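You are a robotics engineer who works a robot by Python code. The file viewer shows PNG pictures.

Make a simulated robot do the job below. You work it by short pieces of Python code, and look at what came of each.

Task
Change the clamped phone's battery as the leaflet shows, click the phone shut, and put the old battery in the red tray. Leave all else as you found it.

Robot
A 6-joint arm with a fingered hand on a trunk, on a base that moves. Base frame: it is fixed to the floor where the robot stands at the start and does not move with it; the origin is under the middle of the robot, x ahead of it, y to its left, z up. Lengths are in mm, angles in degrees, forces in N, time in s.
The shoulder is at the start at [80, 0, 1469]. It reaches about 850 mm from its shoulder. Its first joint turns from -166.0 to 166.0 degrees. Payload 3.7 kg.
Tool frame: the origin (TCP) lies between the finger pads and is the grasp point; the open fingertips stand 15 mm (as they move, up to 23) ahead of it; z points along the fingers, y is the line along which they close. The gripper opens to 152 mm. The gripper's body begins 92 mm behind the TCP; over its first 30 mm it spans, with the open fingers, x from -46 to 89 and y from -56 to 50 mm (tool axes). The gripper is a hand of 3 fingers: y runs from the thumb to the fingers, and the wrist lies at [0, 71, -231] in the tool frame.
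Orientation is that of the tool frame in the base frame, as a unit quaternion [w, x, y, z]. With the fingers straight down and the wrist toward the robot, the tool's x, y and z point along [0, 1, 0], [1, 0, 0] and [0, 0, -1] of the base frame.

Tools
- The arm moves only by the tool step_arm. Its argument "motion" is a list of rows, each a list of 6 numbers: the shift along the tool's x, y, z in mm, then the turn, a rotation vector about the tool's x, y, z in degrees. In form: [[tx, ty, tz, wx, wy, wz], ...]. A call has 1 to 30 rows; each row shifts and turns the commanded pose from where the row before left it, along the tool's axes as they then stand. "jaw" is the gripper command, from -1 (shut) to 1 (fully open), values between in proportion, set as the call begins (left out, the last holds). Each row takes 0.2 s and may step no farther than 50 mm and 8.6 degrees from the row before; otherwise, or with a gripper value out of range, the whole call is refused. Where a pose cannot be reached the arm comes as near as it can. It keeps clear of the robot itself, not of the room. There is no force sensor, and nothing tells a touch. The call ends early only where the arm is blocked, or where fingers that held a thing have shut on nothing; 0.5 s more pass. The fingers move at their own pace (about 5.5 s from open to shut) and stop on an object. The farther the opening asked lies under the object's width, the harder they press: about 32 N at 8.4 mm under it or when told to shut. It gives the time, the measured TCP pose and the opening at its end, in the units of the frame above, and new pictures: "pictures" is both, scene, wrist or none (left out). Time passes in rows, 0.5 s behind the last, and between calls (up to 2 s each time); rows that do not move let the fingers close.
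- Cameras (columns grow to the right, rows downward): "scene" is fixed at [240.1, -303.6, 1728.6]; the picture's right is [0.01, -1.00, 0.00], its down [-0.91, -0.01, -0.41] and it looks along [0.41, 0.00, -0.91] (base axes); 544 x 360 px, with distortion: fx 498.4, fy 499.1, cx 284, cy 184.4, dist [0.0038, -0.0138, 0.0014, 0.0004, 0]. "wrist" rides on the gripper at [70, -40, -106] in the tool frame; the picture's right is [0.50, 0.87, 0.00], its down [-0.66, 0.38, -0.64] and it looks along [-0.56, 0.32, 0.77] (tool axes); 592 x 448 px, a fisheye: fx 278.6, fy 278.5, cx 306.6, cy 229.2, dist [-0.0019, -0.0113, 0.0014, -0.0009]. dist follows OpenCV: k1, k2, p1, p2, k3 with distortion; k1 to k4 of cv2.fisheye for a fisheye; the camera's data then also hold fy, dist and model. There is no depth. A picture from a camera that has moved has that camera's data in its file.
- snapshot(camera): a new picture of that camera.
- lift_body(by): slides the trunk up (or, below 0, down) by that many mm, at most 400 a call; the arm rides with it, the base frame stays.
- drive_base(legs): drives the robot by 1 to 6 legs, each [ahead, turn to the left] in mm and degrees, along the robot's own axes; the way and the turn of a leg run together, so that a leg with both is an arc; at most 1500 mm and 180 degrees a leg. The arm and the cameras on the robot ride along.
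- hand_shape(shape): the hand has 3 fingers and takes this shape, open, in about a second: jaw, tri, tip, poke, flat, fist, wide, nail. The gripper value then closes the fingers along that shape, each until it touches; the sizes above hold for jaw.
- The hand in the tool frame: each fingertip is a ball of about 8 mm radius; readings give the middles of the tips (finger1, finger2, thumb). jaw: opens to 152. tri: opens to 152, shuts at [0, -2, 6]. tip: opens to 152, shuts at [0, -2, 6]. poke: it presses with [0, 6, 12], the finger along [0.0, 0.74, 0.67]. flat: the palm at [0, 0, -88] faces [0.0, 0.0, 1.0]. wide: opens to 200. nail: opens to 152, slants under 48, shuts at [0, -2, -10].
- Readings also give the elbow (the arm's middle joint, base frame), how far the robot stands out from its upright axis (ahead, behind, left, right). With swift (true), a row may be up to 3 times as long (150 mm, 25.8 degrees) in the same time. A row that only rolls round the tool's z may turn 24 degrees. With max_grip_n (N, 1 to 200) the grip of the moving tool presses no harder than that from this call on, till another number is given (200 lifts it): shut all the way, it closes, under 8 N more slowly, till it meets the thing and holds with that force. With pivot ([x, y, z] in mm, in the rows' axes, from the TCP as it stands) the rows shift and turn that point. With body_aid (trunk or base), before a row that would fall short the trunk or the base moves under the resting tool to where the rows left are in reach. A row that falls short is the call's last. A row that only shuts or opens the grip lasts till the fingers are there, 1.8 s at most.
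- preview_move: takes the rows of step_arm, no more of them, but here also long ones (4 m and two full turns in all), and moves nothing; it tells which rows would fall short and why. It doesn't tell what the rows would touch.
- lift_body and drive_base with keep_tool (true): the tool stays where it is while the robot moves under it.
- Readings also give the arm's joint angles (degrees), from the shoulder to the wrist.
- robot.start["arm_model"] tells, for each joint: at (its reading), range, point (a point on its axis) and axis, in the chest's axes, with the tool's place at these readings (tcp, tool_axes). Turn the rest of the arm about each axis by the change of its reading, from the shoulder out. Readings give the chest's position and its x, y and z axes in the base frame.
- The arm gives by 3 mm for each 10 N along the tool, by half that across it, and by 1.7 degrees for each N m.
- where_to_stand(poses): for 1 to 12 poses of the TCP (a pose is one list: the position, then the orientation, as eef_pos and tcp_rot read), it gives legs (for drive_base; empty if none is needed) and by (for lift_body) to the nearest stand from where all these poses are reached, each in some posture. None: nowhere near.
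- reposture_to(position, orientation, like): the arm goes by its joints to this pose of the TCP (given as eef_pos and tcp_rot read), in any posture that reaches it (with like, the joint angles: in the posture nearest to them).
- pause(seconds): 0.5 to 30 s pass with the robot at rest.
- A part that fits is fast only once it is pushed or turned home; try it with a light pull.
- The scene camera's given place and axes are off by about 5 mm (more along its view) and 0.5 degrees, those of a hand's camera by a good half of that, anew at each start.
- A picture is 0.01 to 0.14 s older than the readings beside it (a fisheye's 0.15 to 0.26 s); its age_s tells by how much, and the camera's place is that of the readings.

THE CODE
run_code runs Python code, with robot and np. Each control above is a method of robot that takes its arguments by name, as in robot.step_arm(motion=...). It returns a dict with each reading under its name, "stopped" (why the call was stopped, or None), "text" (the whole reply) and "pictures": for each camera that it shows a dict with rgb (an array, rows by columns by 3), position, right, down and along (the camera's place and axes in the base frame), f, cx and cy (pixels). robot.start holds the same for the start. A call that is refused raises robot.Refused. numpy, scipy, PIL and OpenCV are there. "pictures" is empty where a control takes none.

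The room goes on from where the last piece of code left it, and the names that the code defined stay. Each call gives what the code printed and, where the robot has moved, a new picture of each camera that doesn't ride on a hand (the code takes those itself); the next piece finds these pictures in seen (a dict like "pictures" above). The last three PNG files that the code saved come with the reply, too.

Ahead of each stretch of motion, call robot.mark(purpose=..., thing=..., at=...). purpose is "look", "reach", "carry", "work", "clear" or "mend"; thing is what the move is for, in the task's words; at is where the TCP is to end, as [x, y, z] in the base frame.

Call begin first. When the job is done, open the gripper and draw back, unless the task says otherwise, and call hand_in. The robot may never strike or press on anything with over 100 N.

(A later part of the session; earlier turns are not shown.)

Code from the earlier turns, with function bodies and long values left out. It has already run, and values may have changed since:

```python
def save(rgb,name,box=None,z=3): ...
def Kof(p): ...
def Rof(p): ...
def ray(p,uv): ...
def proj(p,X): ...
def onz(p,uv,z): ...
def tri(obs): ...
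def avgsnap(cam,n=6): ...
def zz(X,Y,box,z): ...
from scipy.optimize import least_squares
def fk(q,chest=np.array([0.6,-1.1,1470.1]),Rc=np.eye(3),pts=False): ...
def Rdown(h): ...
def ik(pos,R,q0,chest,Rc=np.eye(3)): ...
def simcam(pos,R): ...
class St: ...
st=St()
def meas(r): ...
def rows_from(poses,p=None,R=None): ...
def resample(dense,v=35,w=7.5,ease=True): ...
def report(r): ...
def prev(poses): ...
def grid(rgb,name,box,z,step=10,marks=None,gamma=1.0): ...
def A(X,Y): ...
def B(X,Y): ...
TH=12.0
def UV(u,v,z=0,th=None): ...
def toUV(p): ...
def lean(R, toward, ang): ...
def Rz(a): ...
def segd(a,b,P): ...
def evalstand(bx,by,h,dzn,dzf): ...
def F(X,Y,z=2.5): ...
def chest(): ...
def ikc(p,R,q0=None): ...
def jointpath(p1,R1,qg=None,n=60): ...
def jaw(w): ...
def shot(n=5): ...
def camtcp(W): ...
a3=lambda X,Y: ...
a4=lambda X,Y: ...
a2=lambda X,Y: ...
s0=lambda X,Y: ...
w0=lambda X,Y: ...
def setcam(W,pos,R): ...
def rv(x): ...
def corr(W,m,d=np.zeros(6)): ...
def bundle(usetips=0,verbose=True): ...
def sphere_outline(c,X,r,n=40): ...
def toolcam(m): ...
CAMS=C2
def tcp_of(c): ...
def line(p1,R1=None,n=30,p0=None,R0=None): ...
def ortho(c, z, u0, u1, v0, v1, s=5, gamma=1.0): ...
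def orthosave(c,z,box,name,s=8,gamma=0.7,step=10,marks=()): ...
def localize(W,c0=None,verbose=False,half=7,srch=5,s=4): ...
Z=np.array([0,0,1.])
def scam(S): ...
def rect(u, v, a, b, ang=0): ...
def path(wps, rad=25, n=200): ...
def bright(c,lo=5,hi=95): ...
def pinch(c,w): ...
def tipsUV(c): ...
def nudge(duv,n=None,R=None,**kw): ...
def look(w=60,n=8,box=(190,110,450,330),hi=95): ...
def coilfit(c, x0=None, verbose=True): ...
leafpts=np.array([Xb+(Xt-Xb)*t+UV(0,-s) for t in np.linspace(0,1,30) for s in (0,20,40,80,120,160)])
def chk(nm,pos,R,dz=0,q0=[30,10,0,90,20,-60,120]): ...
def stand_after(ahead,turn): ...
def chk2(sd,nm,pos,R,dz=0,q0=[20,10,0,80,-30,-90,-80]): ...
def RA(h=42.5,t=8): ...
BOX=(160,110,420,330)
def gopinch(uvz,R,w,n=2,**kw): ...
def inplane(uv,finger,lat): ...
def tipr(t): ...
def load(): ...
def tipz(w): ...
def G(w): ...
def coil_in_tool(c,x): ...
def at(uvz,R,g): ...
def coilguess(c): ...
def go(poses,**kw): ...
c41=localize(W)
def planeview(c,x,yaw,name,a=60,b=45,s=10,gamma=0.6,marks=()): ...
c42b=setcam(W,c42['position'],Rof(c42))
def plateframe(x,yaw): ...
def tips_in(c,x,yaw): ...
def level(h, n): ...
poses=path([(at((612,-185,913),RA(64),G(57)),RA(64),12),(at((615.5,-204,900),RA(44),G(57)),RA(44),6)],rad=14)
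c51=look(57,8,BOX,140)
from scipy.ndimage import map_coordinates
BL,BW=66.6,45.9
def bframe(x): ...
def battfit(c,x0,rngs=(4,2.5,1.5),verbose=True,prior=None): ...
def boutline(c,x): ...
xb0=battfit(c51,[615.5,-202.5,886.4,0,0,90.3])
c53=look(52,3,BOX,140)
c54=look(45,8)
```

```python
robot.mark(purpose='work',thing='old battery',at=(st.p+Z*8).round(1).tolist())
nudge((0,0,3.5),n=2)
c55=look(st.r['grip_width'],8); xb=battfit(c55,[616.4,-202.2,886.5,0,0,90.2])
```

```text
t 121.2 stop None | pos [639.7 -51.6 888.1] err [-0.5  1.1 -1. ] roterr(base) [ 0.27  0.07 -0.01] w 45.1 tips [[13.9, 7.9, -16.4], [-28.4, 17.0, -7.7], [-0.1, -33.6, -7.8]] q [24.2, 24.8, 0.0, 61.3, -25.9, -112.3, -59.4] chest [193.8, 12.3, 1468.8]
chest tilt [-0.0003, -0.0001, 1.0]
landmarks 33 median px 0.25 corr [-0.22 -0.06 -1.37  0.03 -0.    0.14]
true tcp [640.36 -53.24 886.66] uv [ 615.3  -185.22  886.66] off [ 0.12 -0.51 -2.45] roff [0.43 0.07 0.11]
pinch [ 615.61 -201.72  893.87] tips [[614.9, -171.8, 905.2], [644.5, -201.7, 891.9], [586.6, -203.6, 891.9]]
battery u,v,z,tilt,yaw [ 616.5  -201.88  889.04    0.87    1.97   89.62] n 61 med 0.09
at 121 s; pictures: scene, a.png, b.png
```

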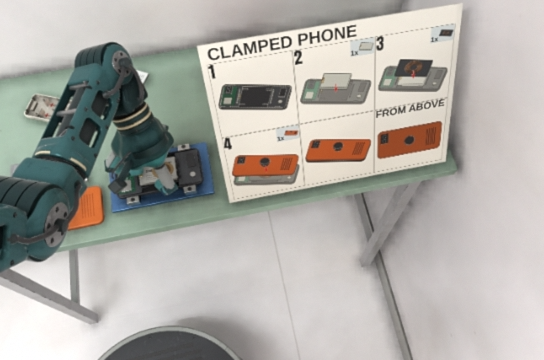

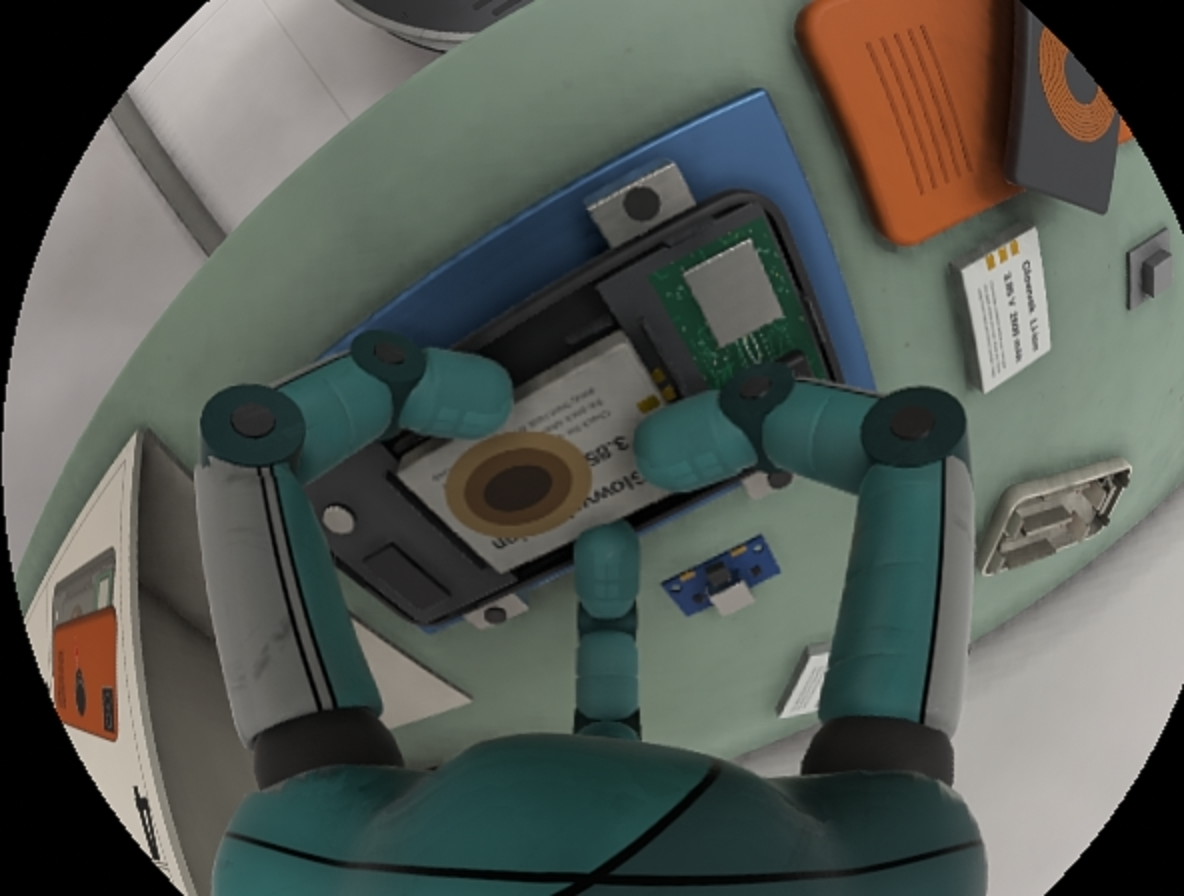

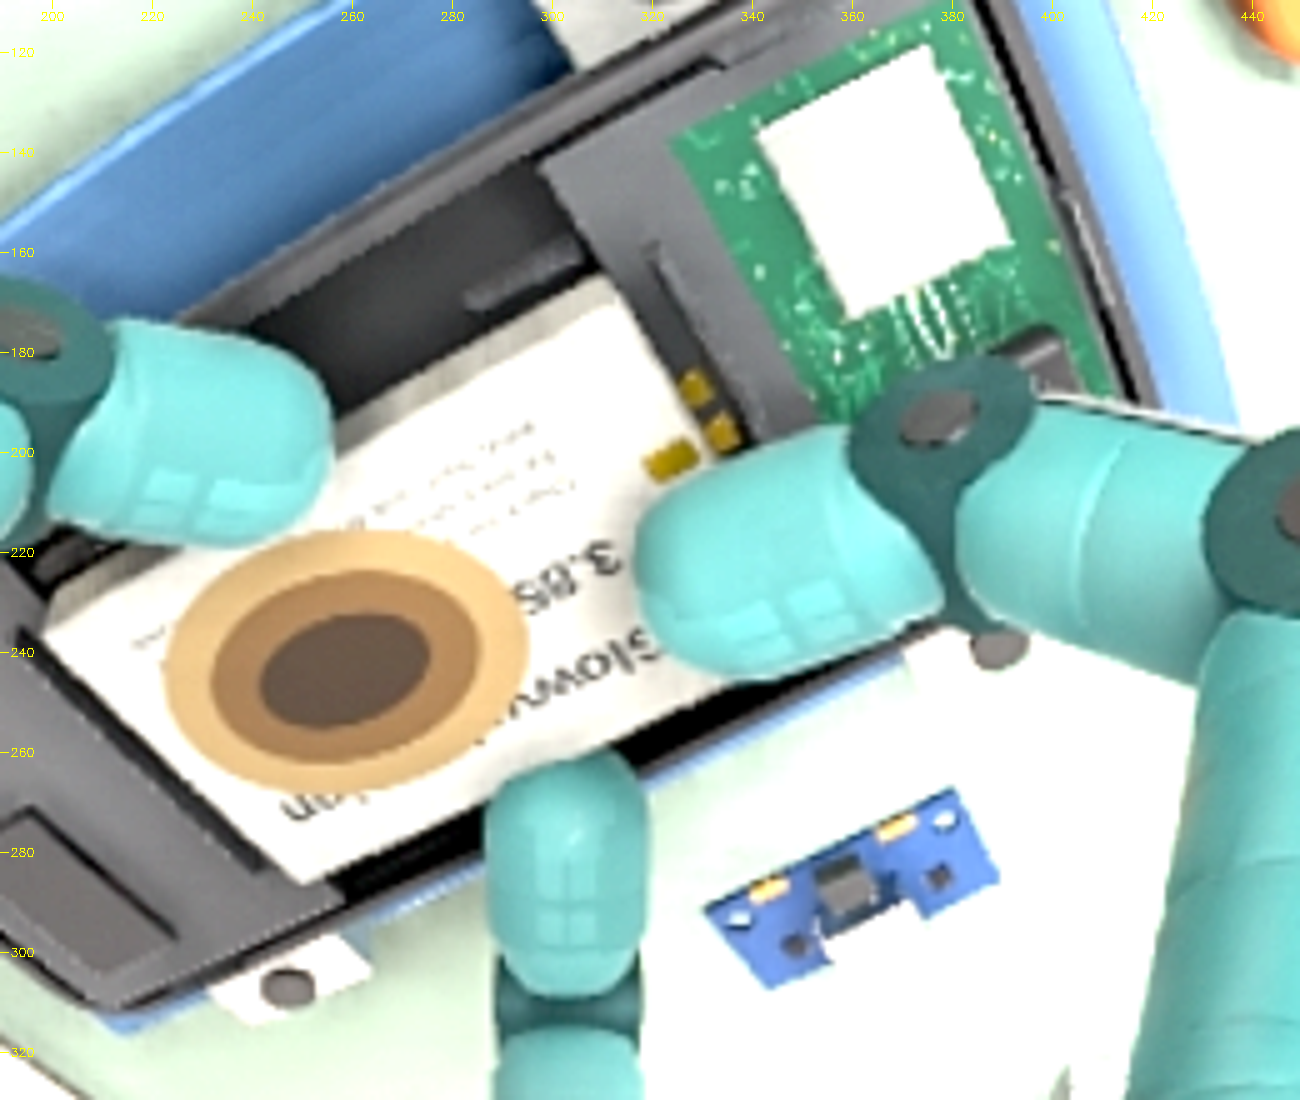

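```python
def batt_in_tool(c,x):
    Rm,o=bframe(x); return c['Rt'].T@(o-c['tcp']), c['Rt'].T@Rm
for c_,x_ in [(c54,battfit(c54,[616,-202.5,885.4,0,0,90.2])),(c55,xb)]:
    g_,R_=batt_in_tool(c_,x_); print(g_.round(2),R_.round(3).tolist())
print([ (j['range']) for j in robot.start['arm_model']['joints']] if 'joints' in robot.start['arm_model'] else robot.start['arm_model'].keys())
q0=[20,10,0,80,-30,-90,-80]
for nm,p,R in [('a',(615,-185,905),RA(60)),('b',(660,-185,935),RA(90)),('c',(720,-190,945),RA(105)),('c2',(720,-190,945),Rdown(110)),('c3',(760,-200,945),lean(Rdown(115),140,10)),('d',(800,-250,945),lean(Rdown(120),140,15)),('e',(825,-385,930),lean(Rdown(120),140,20)),('f',(825,-385,875),lean(Rdown(120),140,20))]:
    for dz in (0,-100,-200,-260):
        chk(nm+' %d'%dz,UV(*p),R,dz,q0)
print(list(CAMS.keys()))
```

```text
battery u,v,z,tilt,yaw [ 616.6  -201.98  885.52   -0.77    1.3    89.88] n 60 med 0.07
[-14.8   -7.24  -3.78] [[0.845, 0.52, 0.125], [0.511, -0.854, 0.102], [0.159, -0.022, -0.987]]
[-14.43  -7.31  -4.8 ] [[0.845, 0.526, 0.096], [0.518, -0.85, 0.095], [0.132, -0.031, -0.991]]
dict_keys(['at', 'range', 'point', 'axis', 'slides', 'tcp', 'tool_axes'])
a 0 [  22.   22.    0.   69.  -32. -110.  -76.] 0.0 leaf fore/hand/cam 160 144 157 cam uv [ 541. -182. 1016.] wrist [ 672. -163. 1138.]
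a -100 [  23.   20.    0.   90.  -36. -115.  -90.] 46.1 leaf fore/hand/cam 157 144 157 cam uv [ 541. -182. 1016.] wrist [ 653. -167. 1114.]
a -200 [  22.   18.    0.  109.  -45. -115. -103.] 100.5 leaf fore/hand/cam 182 144 157 cam uv [ 541. -182. 1016.] wrist [ 620. -144. 1084.]
a -260 [  18.   21.    0.  115.  -57. -115. -114.] 127.2 leaf fore/hand/cam 206 144 157 cam uv [ 541. -182. 1016.] wrist [ 620. -118. 1068.]
b 0 [  18.   25.    0.   71.  -37.  -99. -100.] 0.0 leaf fore/hand/cam 190 154 110 cam uv [ 594. -220. 1046.] wrist [ 699. -138. 1168.]
b -100 [  18.   28.    0.   88.  -41. -114. -113.] 0.0 leaf fore/hand/cam 190 154 110 cam uv [ 594. -220. 1046.] wrist [ 699. -138. 1168.]
b -200 [  16.   31.    0.   99.  -47. -115. -127.] 50.5 leaf fore/hand/cam 197 154 110 cam uv [ 594. -220. 1046.] wrist [ 688. -125. 1139.]
b -260 [  14.   35.    0.  104.  -56. -115. -135.] 75.8 leaf fore/hand/cam 217 154 110 cam uv [ 594. -220. 1046.] wrist [ 687. -105. 1123.]
c 0 [  16.   35.    0.   56.  -36.  -87. -108.] 0.0 leaf fore/hand/cam 204 173 83 cam uv [ 666. -240. 1056.] wrist [ 745. -134. 1178.]
c -100 [  16.   36.    0.   76.  -37. -103. -120.] 0.0 leaf fore/hand/cam 201 173 83 cam uv [ 666. -240. 1056.] wrist [ 745. -134. 1178.]
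c -200 [  16.   43.    0.   85.  -41. -115. -131.] 5.3 leaf fore/hand/cam 199 174 83 cam uv [ 666. -240. 1056.] wrist [ 746. -133. 1175.]
c -260 [  15.   48.    0.   86.  -45. -115. -138.] 32.3 leaf fore/hand/cam 206 176 83 cam uv [ 666. -240. 1056.] wrist [ 752. -126. 1160.]
c2 0 [  15.   27.    0.   70.  -37.  -82. -110.] 0.0 leaf fore/hand/cam 210 173 83 cam uv [ 656. -239. 1051.] wrist [ 710. -120. 1176.]
c2 -100 [  15.   30.    0.   87.  -38.  -98. -122.] 0.0 leaf fore/hand/cam 210 173 83 cam uv [ 656. -239. 1051.] wrist [ 710. -120. 1176.]
c2 -200 [  15.   37.    0.   96.  -40. -112. -133.] 0.0 leaf fore/hand/cam 209 173 83 cam uv [ 656. -239. 1051.] wrist [ 710. -120. 1176.]
c2 -260 [  14.   43.    0.   99.  -44. -115. -140.] 14.0 leaf fore/hand/cam 211 174 83 cam uv [ 656. -239. 1051.] wrist [ 710. -115. 1166.]
c3 0 [  12.   28.    0.   65.  -45.  -72. -105.] 0.0 leaf fore/hand/cam 227 187 90 cam uv [ 689. -240. 1051.] wrist [ 720. -100. 1161.]
c3 -100 [  12.   30.    0.   83.  -43.  -87. -119.] 0.0 leaf fore/hand/cam 227 187 90 cam uv [ 689. -240. 1051.] wrist [ 720. -100. 1161.]
c3 -200 [  12.   37.    0.   94.  -43. -100. -131.] 0.0 leaf fore/hand/cam 226 187 90 cam uv [ 689. -240. 1051.] wrist [ 720. -100. 1161.]
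c3 -260 [  12.   43.    0.   97.  -45. -106. -137.] 0.0 leaf fore/hand/cam 226 187 90 cam uv [ 689. -240. 1051.] wrist [ 720. -100. 1161.]
d 0 [  16.   36.    0.   49.  -51.  -58. -101.] 0.0 leaf fore/hand/cam 194 169 80 cam uv [ 729. -288. 1051.] wrist [ 743. -137. 1151.]
d -100 [  16.   35.    0.   72.  -43.  -73. -120.] 0.0 leaf fore/hand/cam 194 169 80 cam uv [ 729. -288. 1051.] wrist [ 743. -137. 1150.]
d -200 [  16.   40.    0.   84.  -41.  -86. -132.] 0.0 leaf fore/hand/cam 193 169 80 cam uv [ 729. -288. 1051.] wrist [ 743. -137. 1150.]
d -260 [  16.   46.    0.   87.  -41.  -93. -137.] 0.0 leaf fore/hand/cam 193 169 80 cam uv [ 729. -288. 1051.] wrist [ 743. -137. 1150.]
e 0 [ 30.  51.   0.  13. -75. -32. -76.] 27.8 leaf fore/hand/cam 79 74 98 cam uv [ 748. -415. 1034.] wrist [ 723. -252. 1133.]
e -100 [  29.   48.    0.   40.  -49.  -48. -111.] 0.0 leaf fore/hand/cam 87 94 98 cam uv [ 748. -415. 1034.] wrist [ 757. -259. 1124.]
e -200 [  29.   49.    0.   60.  -39.  -64. -128.] 0.0 leaf fore/hand/cam 88 94 98 cam uv [ 748. -415. 1034.] wrist [ 757. -259. 1124.]
e -260 [  29.   53.    0.   66.  -37.  -71. -135.] 0.0 leaf fore/hand/cam 89 94 98 cam uv [ 748. -415. 1034.] wrist [ 757. -259. 1124.]
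f 0 [ 30.  46.   0.  13. -85. -28. -65.] 56.7 leaf fore/hand/cam 78 75 126 cam uv [ 748. -415.  979.] wrist [ 695. -246. 1094.]
f -100 [ 29.  55.   0.  13. -68. -36. -85.] 7.7 leaf fore/hand/cam 91 102 126 cam uv [ 748. -415.  979.] wrist [ 747. -257. 1071.]
f -200 [  29.   47.    0.   52.  -43.  -56. -121.] 0.0 leaf fore/hand/cam 100 108 126 cam uv [ 748. -415.  979.] wrist [ 757. -259. 1069.]
f -260 [  29.   49.    0.   61.  -39.  -64. -129.] 0.0 leaf fore/hand/cam 103 108 126 cam uv [ 748. -415.  979.] wrist [ 757. -259. 1069.]
['W0', 'W1', 'W2', 'W3', 'W4', 'S', 'c12', 'c13']
at 121 s; pictures: none, as the robot has not moved
```

```python
robot.mark(purpose='carry',thing='old battery',at=UV(825,-385,880).round(1).tolist())
p0=toUV(st.p)
ps=path([(UV(p0[0],p0[1],897),RA(43),3.5),(UV(p0[0]+1,p0[1],903),RA(48),4),(UV(p0[0]+3,p0[1],910),RA(60),6)],rad=4)
print(len(ps)); prev(ps); go(ps)
c56=look(st.r['grip_width'],8)
g_,R_=batt_in_tool(c55,xb)
def bguess(c,g_,R_):
    o=c['tcp']+c['Rt']@g_; Rm=Rz(TH).T@c['Rt']@R_; yaw=np.degrees(np.arctan2(Rm[1,0],Rm[0,0]))
    s=least_squares(lambda a: (rv([a[0],a[1],0])@Rz(a[2])-Rm).ravel(),[0,0,yaw]); return np.r_[toUV(o),s.x]
xb56=battfit(c56,bguess(c56,g_,R_)); g2,R2=batt_in_tool(c56,xb56); print(g2.round(2),R2.round(3).tolist())
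```

```text
7
every row is in reach
fingertips at the last pose, as now bent (base frame): [[637.0, -39.0, 927.0], [678.0, -52.0, 915.0], [627.0, -81.0, 915.0]]
t 122.8 stop None | pos [644.4 -51.3 908.6] err [ 1.2  0.8 -1.4] roterr(base) [-0.1   0.23 -0.09] w 44.9 tips [[13.9, 7.9, -16.4], [-28.4, 17.0, -7.7], [-0.1, -33.6, -7.8]] q [21.7, 23.0, 0.0, 68.7, -32.5, -110.2, -75.8] chest [194.2, 12.4, 1468.8]
chest tilt [-0.0001, -0.0001, 1.0]
landmarks 39 median px 0.25 corr [ 0.02  2.58 -1.45  0.14 -0.13 -1.85]
true tcp [644.23 -52.1  906.81] uv [ 619.32 -184.91  906.81] off [ 1.06  0.   -3.19] roff [ 0.11  0.11 -2.  ]
pinch [ 623.85 -200.7   914.11] tips [[615.5, -172.0, 925.3], [651.8, -193.3, 912.1], [596.3, -210.0, 912.2]]
battery u,v,z,tilt,yaw [ 624.3  -200.24  910.8     1.76    1.18  105.05] n 26 med 0.04
[-13.6   -7.21  -6.23] [[0.853, 0.515, 0.087], [0.512, -0.857, 0.063], [0.107, -0.009, -0.994]]
at 123 s; pictures: scene, a.png, b.png
```

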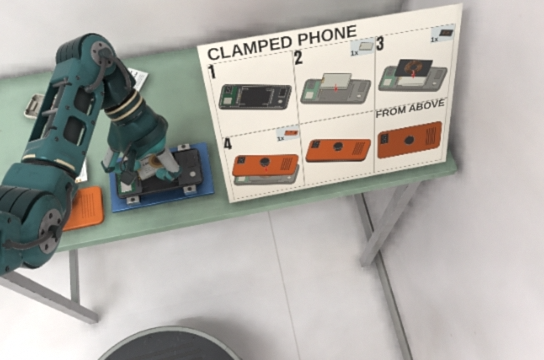

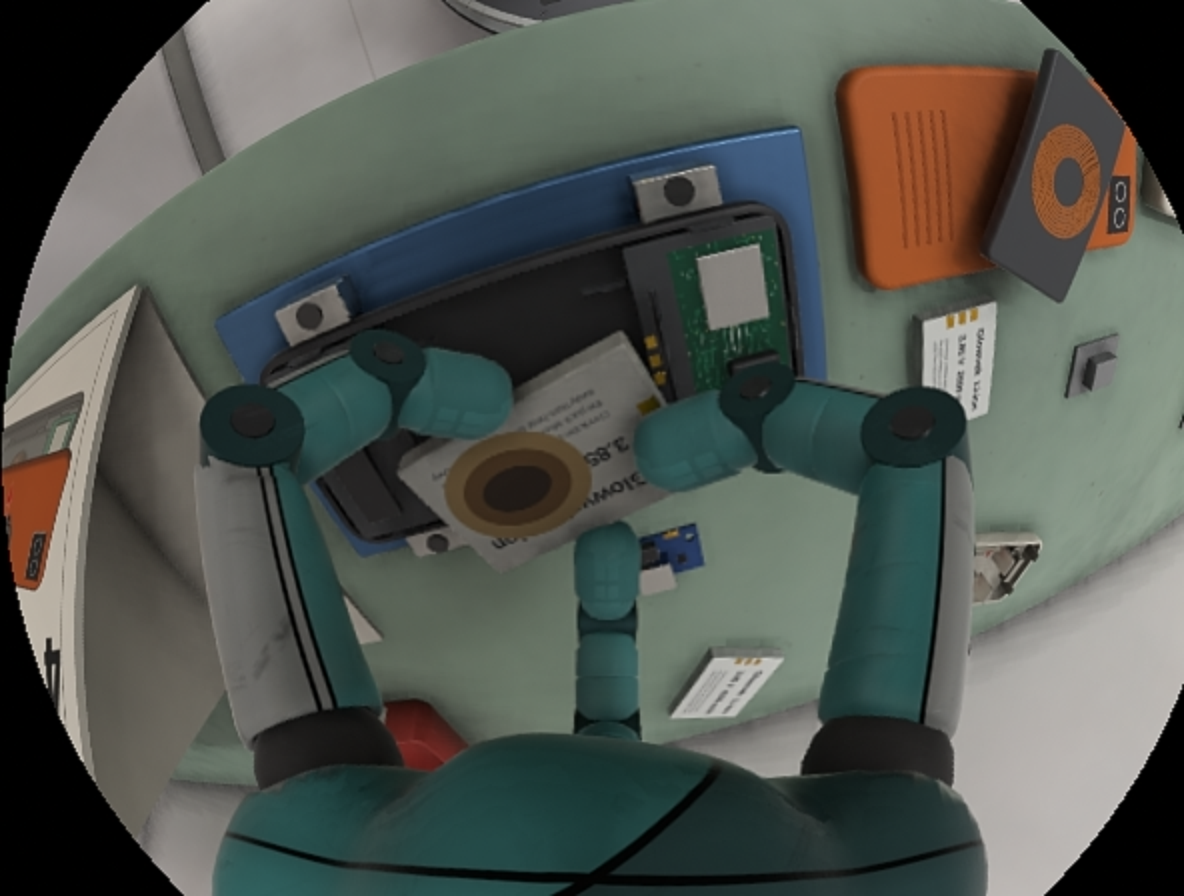

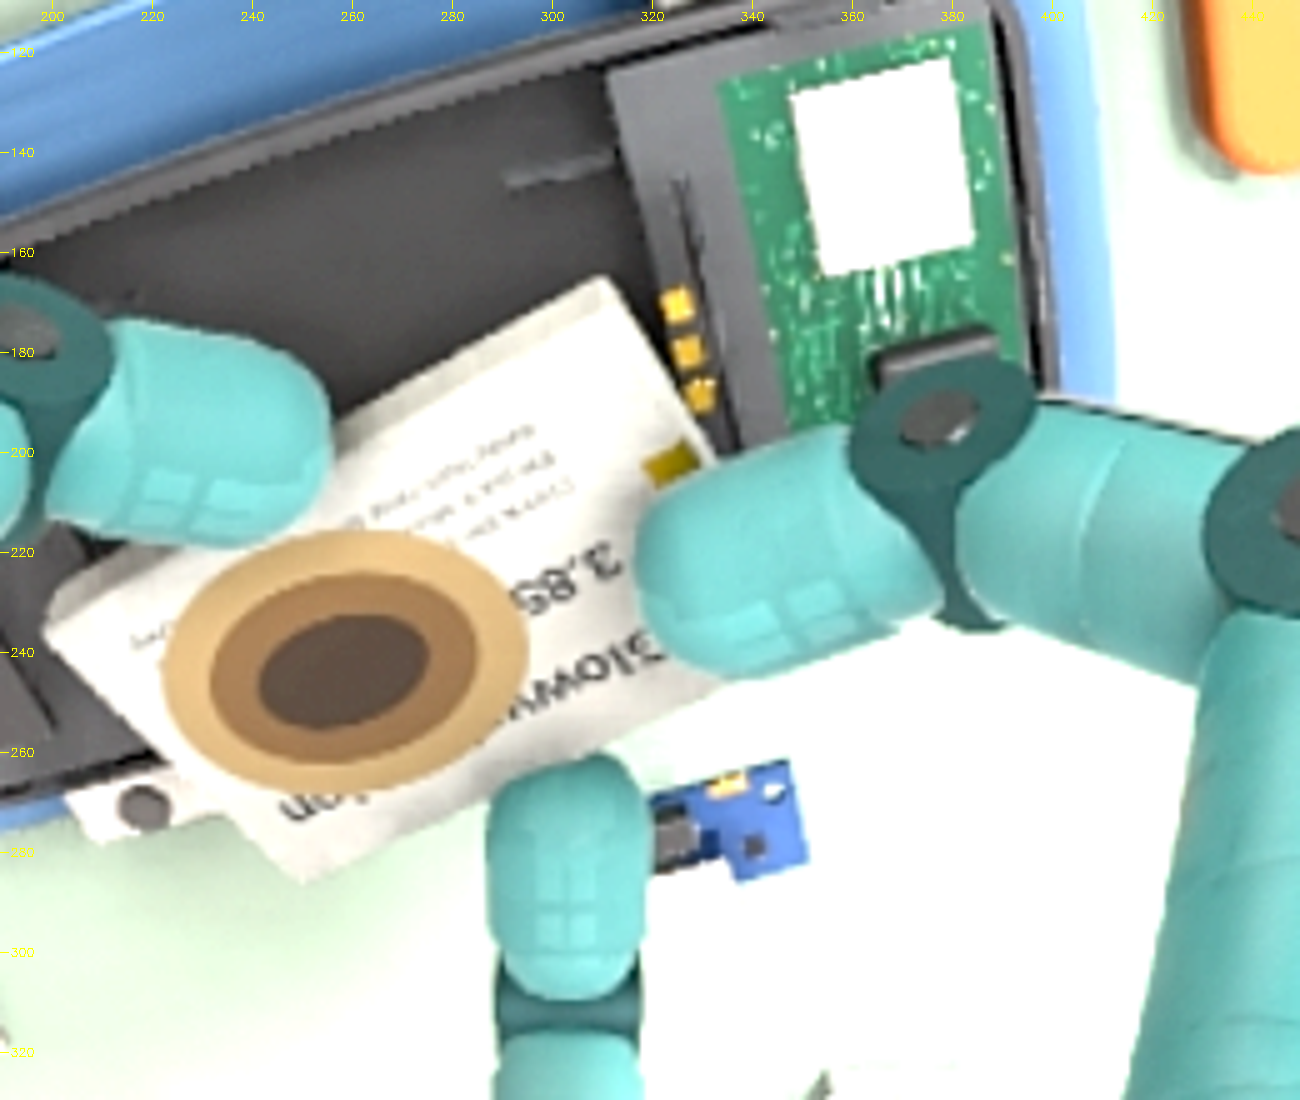

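```python
ps=path([(UV(660,-183,932),RA(88),14),(UV(715,-186,942),lean(Rdown(106),0,1),22),(UV(770,-200,945),lean(Rdown(115),140,10),22)],rad=25)
print(len(ps)); prev(ps); go(ps)
W=shot(4); c57=localize(W); save(W['rgb'],'a.png',None,2.0)
if abs(st.r['grip_width']-45)<3:
    r=robot.lift_body(by=-200,keep_tool=True); report(r); print(r['text'][:600])
    W=shot(6); c58=localize(W); save(W['rgb'],'b.png',None,2.0)
```

```text
10
every row is in reach
fingertips at the last pose, as now bent (base frame): [[777.0, -32.0, 958.0], [813.0, -6.0, 952.0], [808.0, -64.0, 957.0]]
t 125.3 stop None | pos [794.4 -33.4 944.1] err [-0.4  2.1 -0.9] roterr(base) [ 0.16 -0.09 -0.18] w 44.7 tips [[13.9, 7.9, -16.4], [-28.2, 16.6, -8.4], [-0.1, -33.6, -7.8]] q [12.2, 30.2, 0.0, 60.5, -45.8, -70.8, -102.7] chest [194.4, 12.4, 1468.8]
chest tilt [0.0001, 0.0, 1.0]
landmarks 21 median px 0.29 corr [-0.62 -1.2   2.62 -0.41  0.    0.19]
true tcp [795.32 -36.9  945.21] uv [ 770.27 -201.45  945.21] off [ 0.57 -1.36  0.21] roff [-0.21  0.06 -0.04]
t 128.7 stop None | pos [795.9 -35.5 943. ] err [ 1.1  0.  -2. ] roterr(base) [ 0.16 -0.09 -0.18] w 44.7 tips [[13.9, 7.9, -16.4], [-28.2, 16.6, -8.4], [-0.1, -33.6, -7.8]] q [12.3, 38.1, 0.0, 90.8, -43.2, -98.5, -129.4] chest [195.6, 13.7, 1269.4]
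time: 128.7
eef_pos: [795.9, -35.5, 943.0]
tcp_rot: [0.054, -0.214, 0.973, -0.068]
grip_width: 44.7
shape: nail
fingertips: [[13.9, 7.9, -16.4], [-28.2, 16.6, -8.4], [-0.1, -33.6, -7.8]]
joint angles: [12.3, 38.1, 0.0, 90.8, -43.2, -98.5, -129.4]
elbow: [510.1, 40.4, 1021.1]
trunk travel left (down, up): [-630.0, 210.0]
robot x, y, heading: [194.5, 13.3, 14.9]
stands out: [634.0, 268.0, 304.0, 304.0]
chest position: [195.6, 13.7, 1269.4]
chest axes: [[0.967, 0.2549, -0.0002], [-0.2549, 0.967, 0.0001], [0.0002, 0.0, 1.0]]
landmarks 24 median px 0.29 corr [-1.09 -0.88  2.93 -0.35 -0.03  0.19]
true tcp [795.35 -37.91 945.18] uv [ 770.09 -202.44  945.18] off [ 0.6  -2.37  0.18] roff [-0.19 -0.08 -0.1 ]
at 129 s; pictures: scene, a.png, b.png
```

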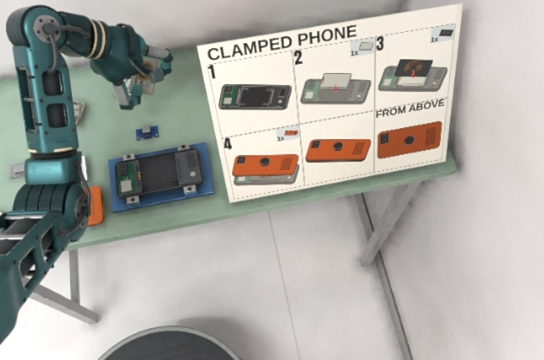

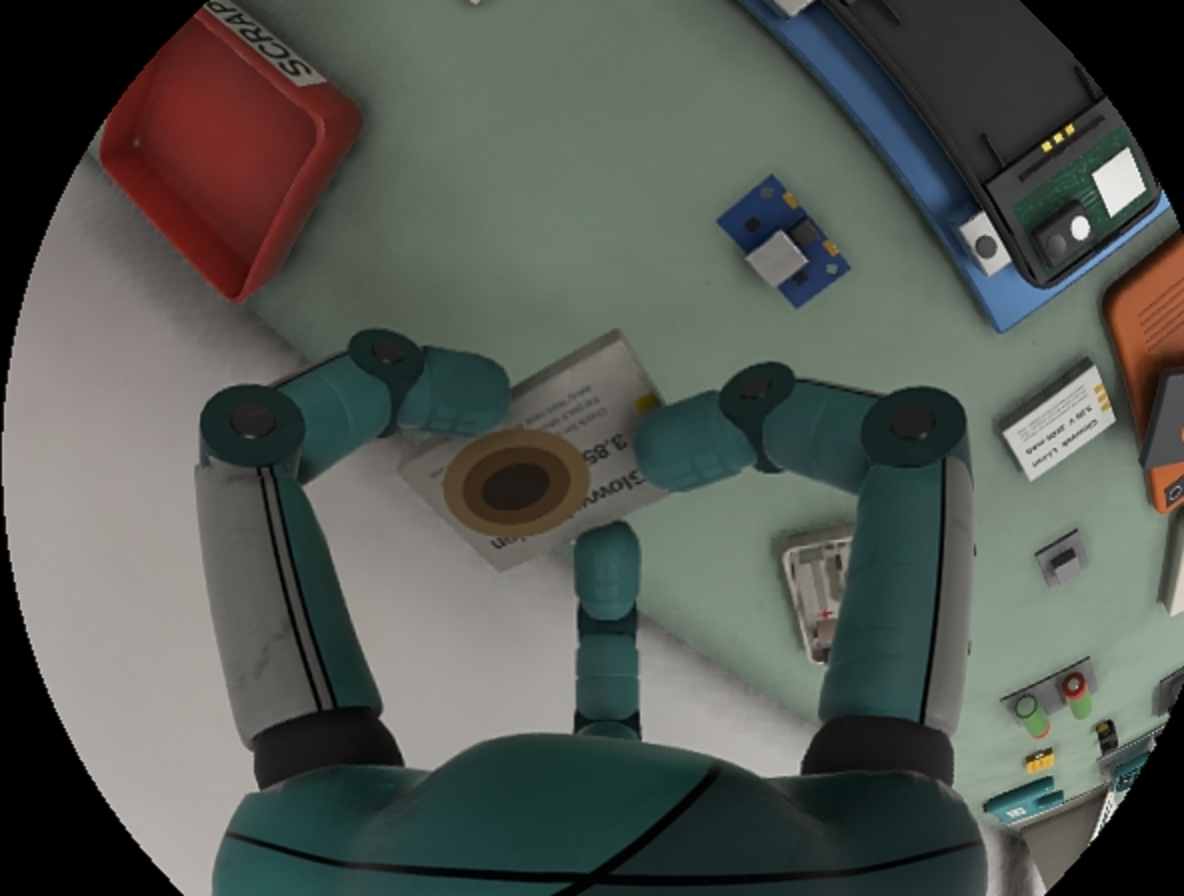

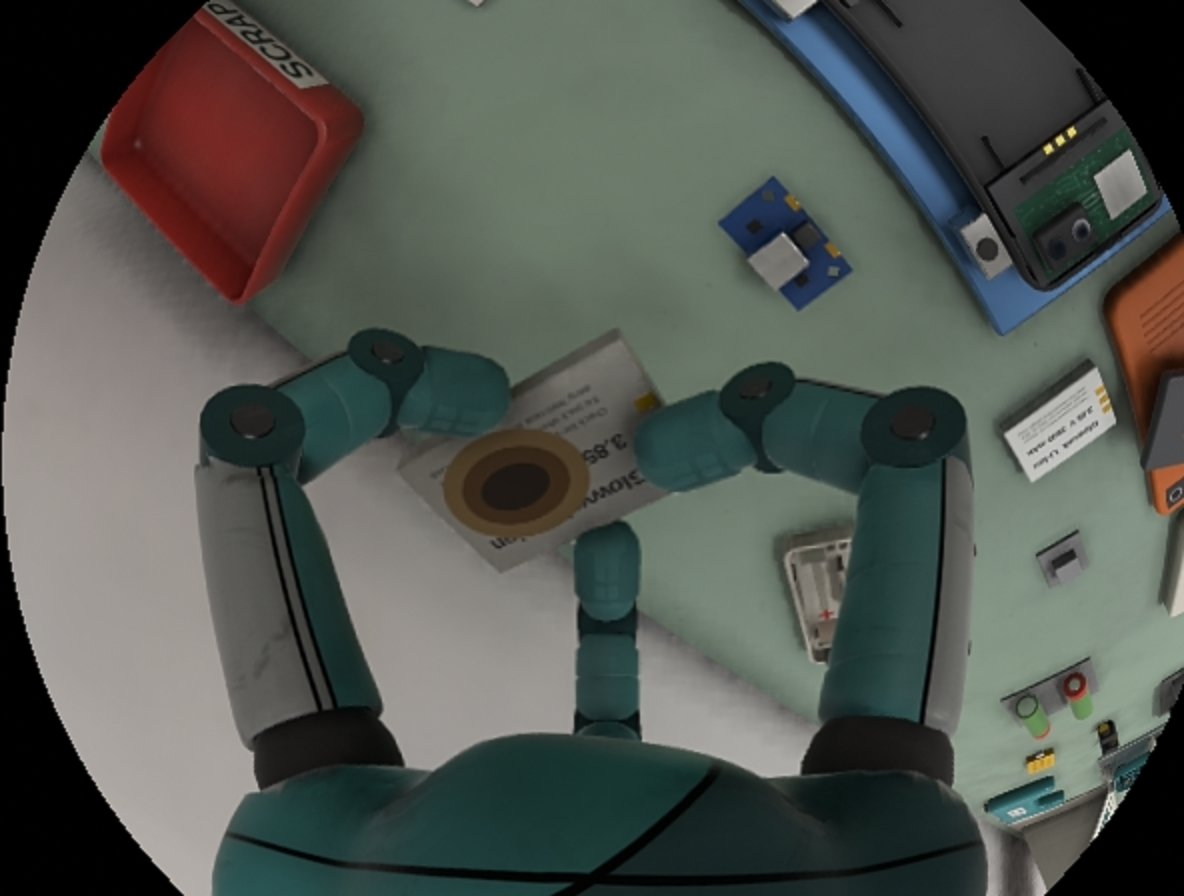

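```python
CAMS['c58']=c58
orthosave(bright(c58,2,99),887,(760,920,-490,-300),'a.png',5,0.8)
orthosave(bright(c58,2,99),862,(760,920,-490,-300),'b.png',5,0.8)
print(robot.preview_move(motion=[[0,0,0,0,0,0]])['text']); print([(st.p+st.R@np.array(t)).round(1).tolist() for t in st.r['fingertips']])
pm,Rm_=meas(st.r); print([(pm+Rm_@np.array(t)).round(1).tolist() for t in st.r['fingertips']])
gb,Rb=batt_in_tool(c55,xb)
def bcorners(p,R,g=gb,Rb=Rb,th=6.5):
    return np.array([toUV(p+R@(g+Rb@np.array([sx*33.5,sy*22.8,-th]))) for sx in(1,-1) for sy in (1,-1)])
q0=st.r['joint angles']
for nm,R in [('120/140/20',lean(Rdown(120),140,20)),('120/140/14',lean(Rdown(120),140,14)),('120/120/14',lean(Rdown(120),120,14)),('115/110/15',lean(Rdown(115),110,15)),('110/100/15',lean(Rdown(110),100,15)),('120/140/8',lean(Rdown(120),140,8)),('100/100/15',lean(Rdown(100),100,15))]:
    p=UV(832,-394,882)-R@gb; q=chk(nm,p,R,0,q0); c_,Rc_=chest(); P=fk(q,c_,Rc_,True); print('    tcp',toUV(p).round(),'elbow',toUV(P[3]).round(),bcorners(p,R).round().tolist())
S2=scam(avgsnap('scene',8)); CAMS['S2']=S2; orthosave(S2,883,(560,670,-300,-110),'c.png',6,0.6)
```

```text
every row is in reach
fingertips at the last pose, as now bent (base frame): [[777.0, -32.0, 957.0], [813.0, -6.0, 952.0], [808.0, -64.0, 956.0]]
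[[776.8, -32.5, 958.9], [812.2, -7.7, 952.7], [807.7, -64.8, 958.0]]
[[777.9, -32.5, 956.9], [813.4, -7.7, 950.8], [808.7, -64.8, 955.9]]
120/140/20 [  30.   46.    0.   53.  -42.  -56. -122.] 0.0 leaf fore/hand/cam 91 99 120 cam uv [ 740. -424.  978.] wrist [ 749. -267. 1067.]
    tcp [ 817. -393.  873.] elbow [ 515. -147. 1058.] [[798.0, -412.0, 869.0], [810.0, -369.0, 858.0], [858.0, -423.0, 895.0], [871.0, -380.0, 884.0]]
120/140/14 [  31.   51.    0.   46.  -38.  -58. -125.] 0.0 leaf fore/hand/cam 80 94 123 cam uv [ 747. -432.  981.] wrist [ 762. -283. 1082.]
    tcp [ 817. -393.  874.] elbow [ 529. -159. 1084.] [[797.0, -411.0, 869.0], [808.0, -368.0, 861.0], [859.0, -424.0, 891.0], [871.0, -380.0, 882.0]]
120/120/14 [  29.   55.    0.   38.  -43.  -58. -123.] 0.0 leaf fore/hand/cam 92 111 126 cam uv [ 754. -427.  988.] wrist [ 778. -274. 1082.]
    tcp [ 816. -393.  876.] elbow [ 542. -157. 1102.] [[796.0, -411.0, 873.0], [807.0, -368.0, 862.0], [859.0, -424.0, 890.0], [871.0, -381.0, 879.0]]
115/110/15 [  28.   60.    0.   27.  -50.  -59. -112.] 0.0 leaf fore/hand/cam 102 127 125 cam uv [ 753. -418.  990.] wrist [ 793. -266. 1080.]
    tcp [ 816. -392.  876.] elbow [ 557. -156. 1128.] [[794.0, -408.0, 874.0], [809.0, -366.0, 862.0], [857.0, -426.0, 890.0], [872.0, -384.0, 878.0]]
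110/100/15 [  27.   66.    0.   13.  -55.  -58. -102.] 5.7 leaf fore/hand/cam 106 136 124 cam uv [ 754. -410.  992.] wrist [ 800. -261. 1081.]
    tcp [ 817. -390.  876.] elbow [ 572. -157. 1163.] [[793.0, -404.0, 875.0], [811.0, -365.0, 862.0], [854.0, -428.0, 889.0], [872.0, -388.0, 877.0]]
120/140/8 [  32.   59.    0.   33.  -35.  -57. -126.] 0.0 leaf fore/hand/cam 68 96 128 cam uv [ 753. -440.  982.] wrist [ 775. -300. 1095.]
    tcp [ 816. -392.  876.] elbow [ 545. -173. 1122.] [[796.0, -410.0, 870.0], [807.0, -366.0, 865.0], [860.0, -424.0, 886.0], [871.0, -380.0, 881.0]]
100/100/15 [ 26.  66.   0.  13. -57. -64. -93.] 13.1 leaf fore/hand/cam 111 141 120 cam uv [ 747. -396.  988.] wrist [ 803. -255. 1082.]
    tcp [ 818. -388.  875.] elbow [ 573. -154. 1163.] [[792.0, -398.0, 873.0], [817.0, -362.0, 861.0], [848.0, -431.0, 890.0], [873.0, -395.0, 879.0]]
at 129 s; pictures: scene, a.png, b.png, c.png
```

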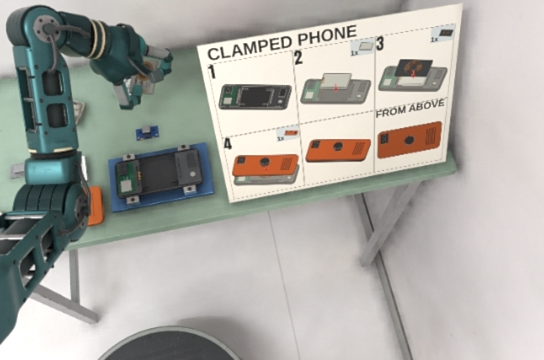

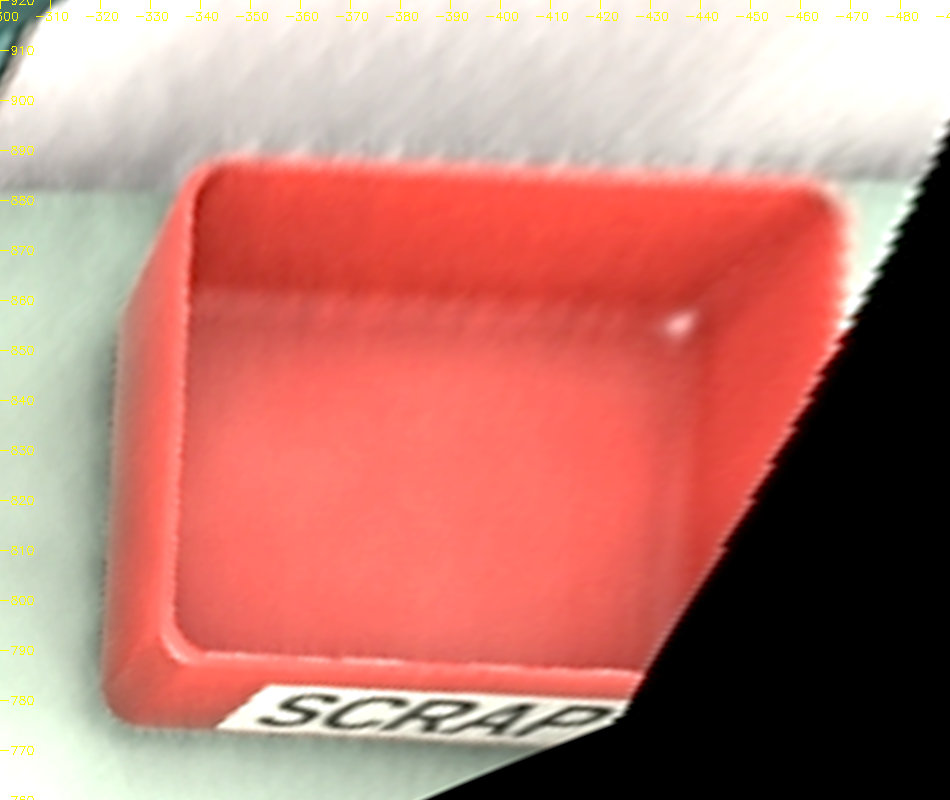

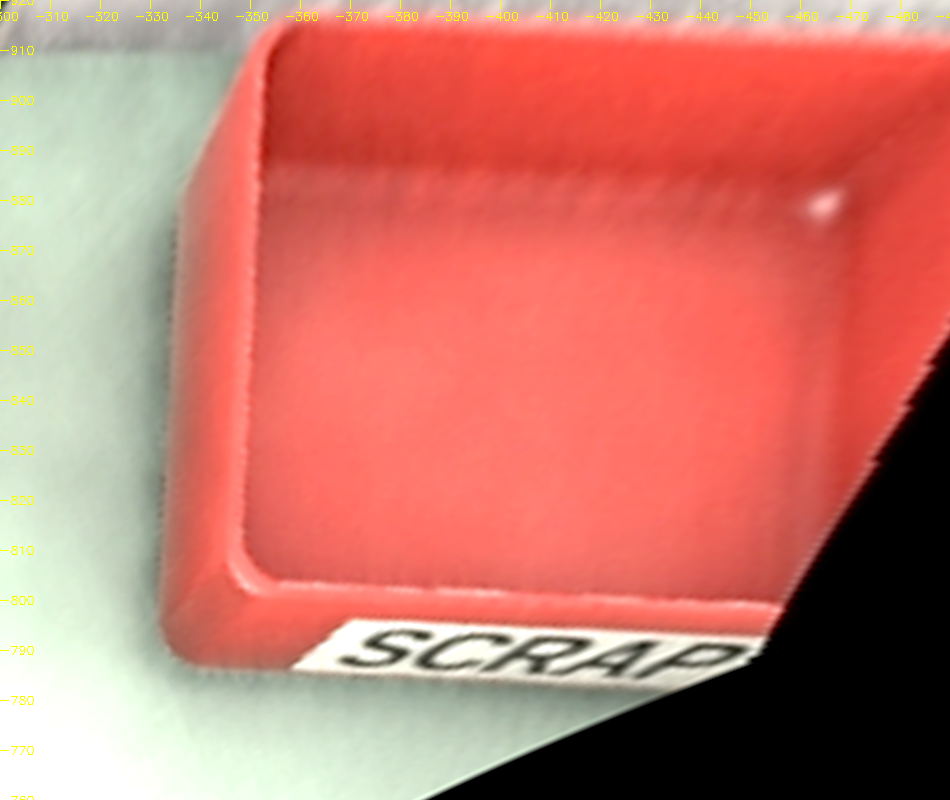

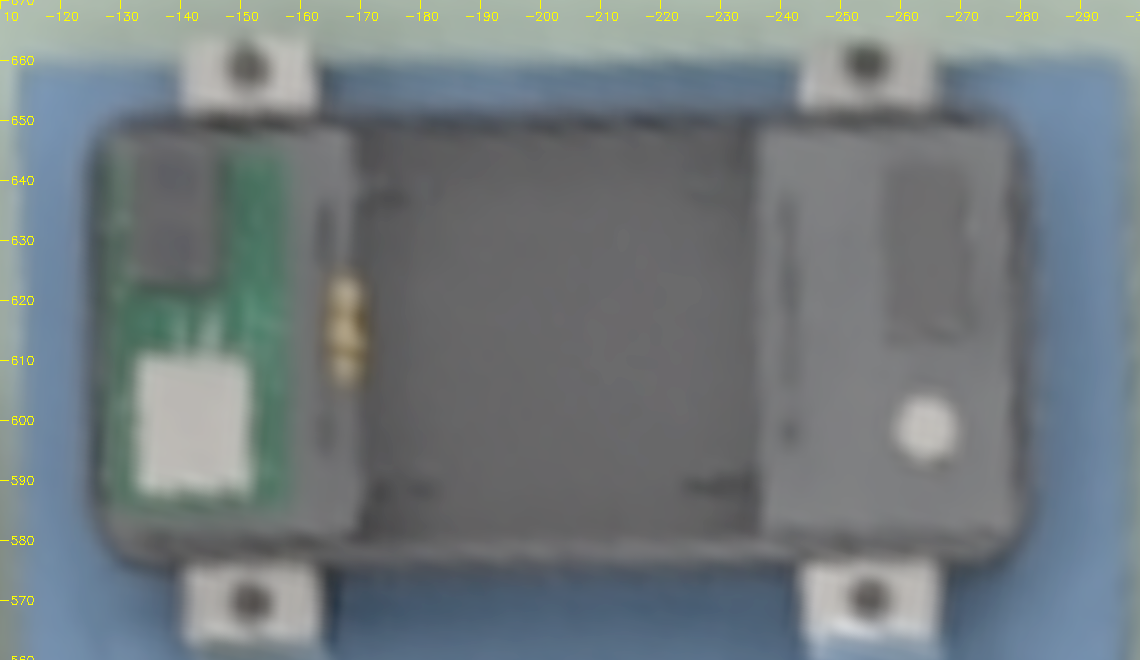

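```python
L=np.array([toUV(p) for p in leafpts]); print(L.min(0),L.max(0),len(L))
print(toUV(onz(c58,(238.5,3),860)), toUV(onz(c54,(236,351.5),860)), toUV(onz(c56,(190.5,318.5),860)))
im=np.concatenate([np.concatenate([CAMS[k]['rgb'] for k in ks],1) for ks in (('W1','W2'),('W3','W4'))],0)
save(im,'a.png',None,1.3)
save(bright(c56,2,90)['rgb'],'b.png',None,2.0)
```

```text
[ 536.83 -481.78  862.  ] [ 686.48 -321.3  1122.84] 180
[ 728.74 -324.16  860.  ] [ 729.32 -322.99  860.  ] [ 728.54 -322.9   860.  ]
at 129 s; pictures: a.png, b.png
```

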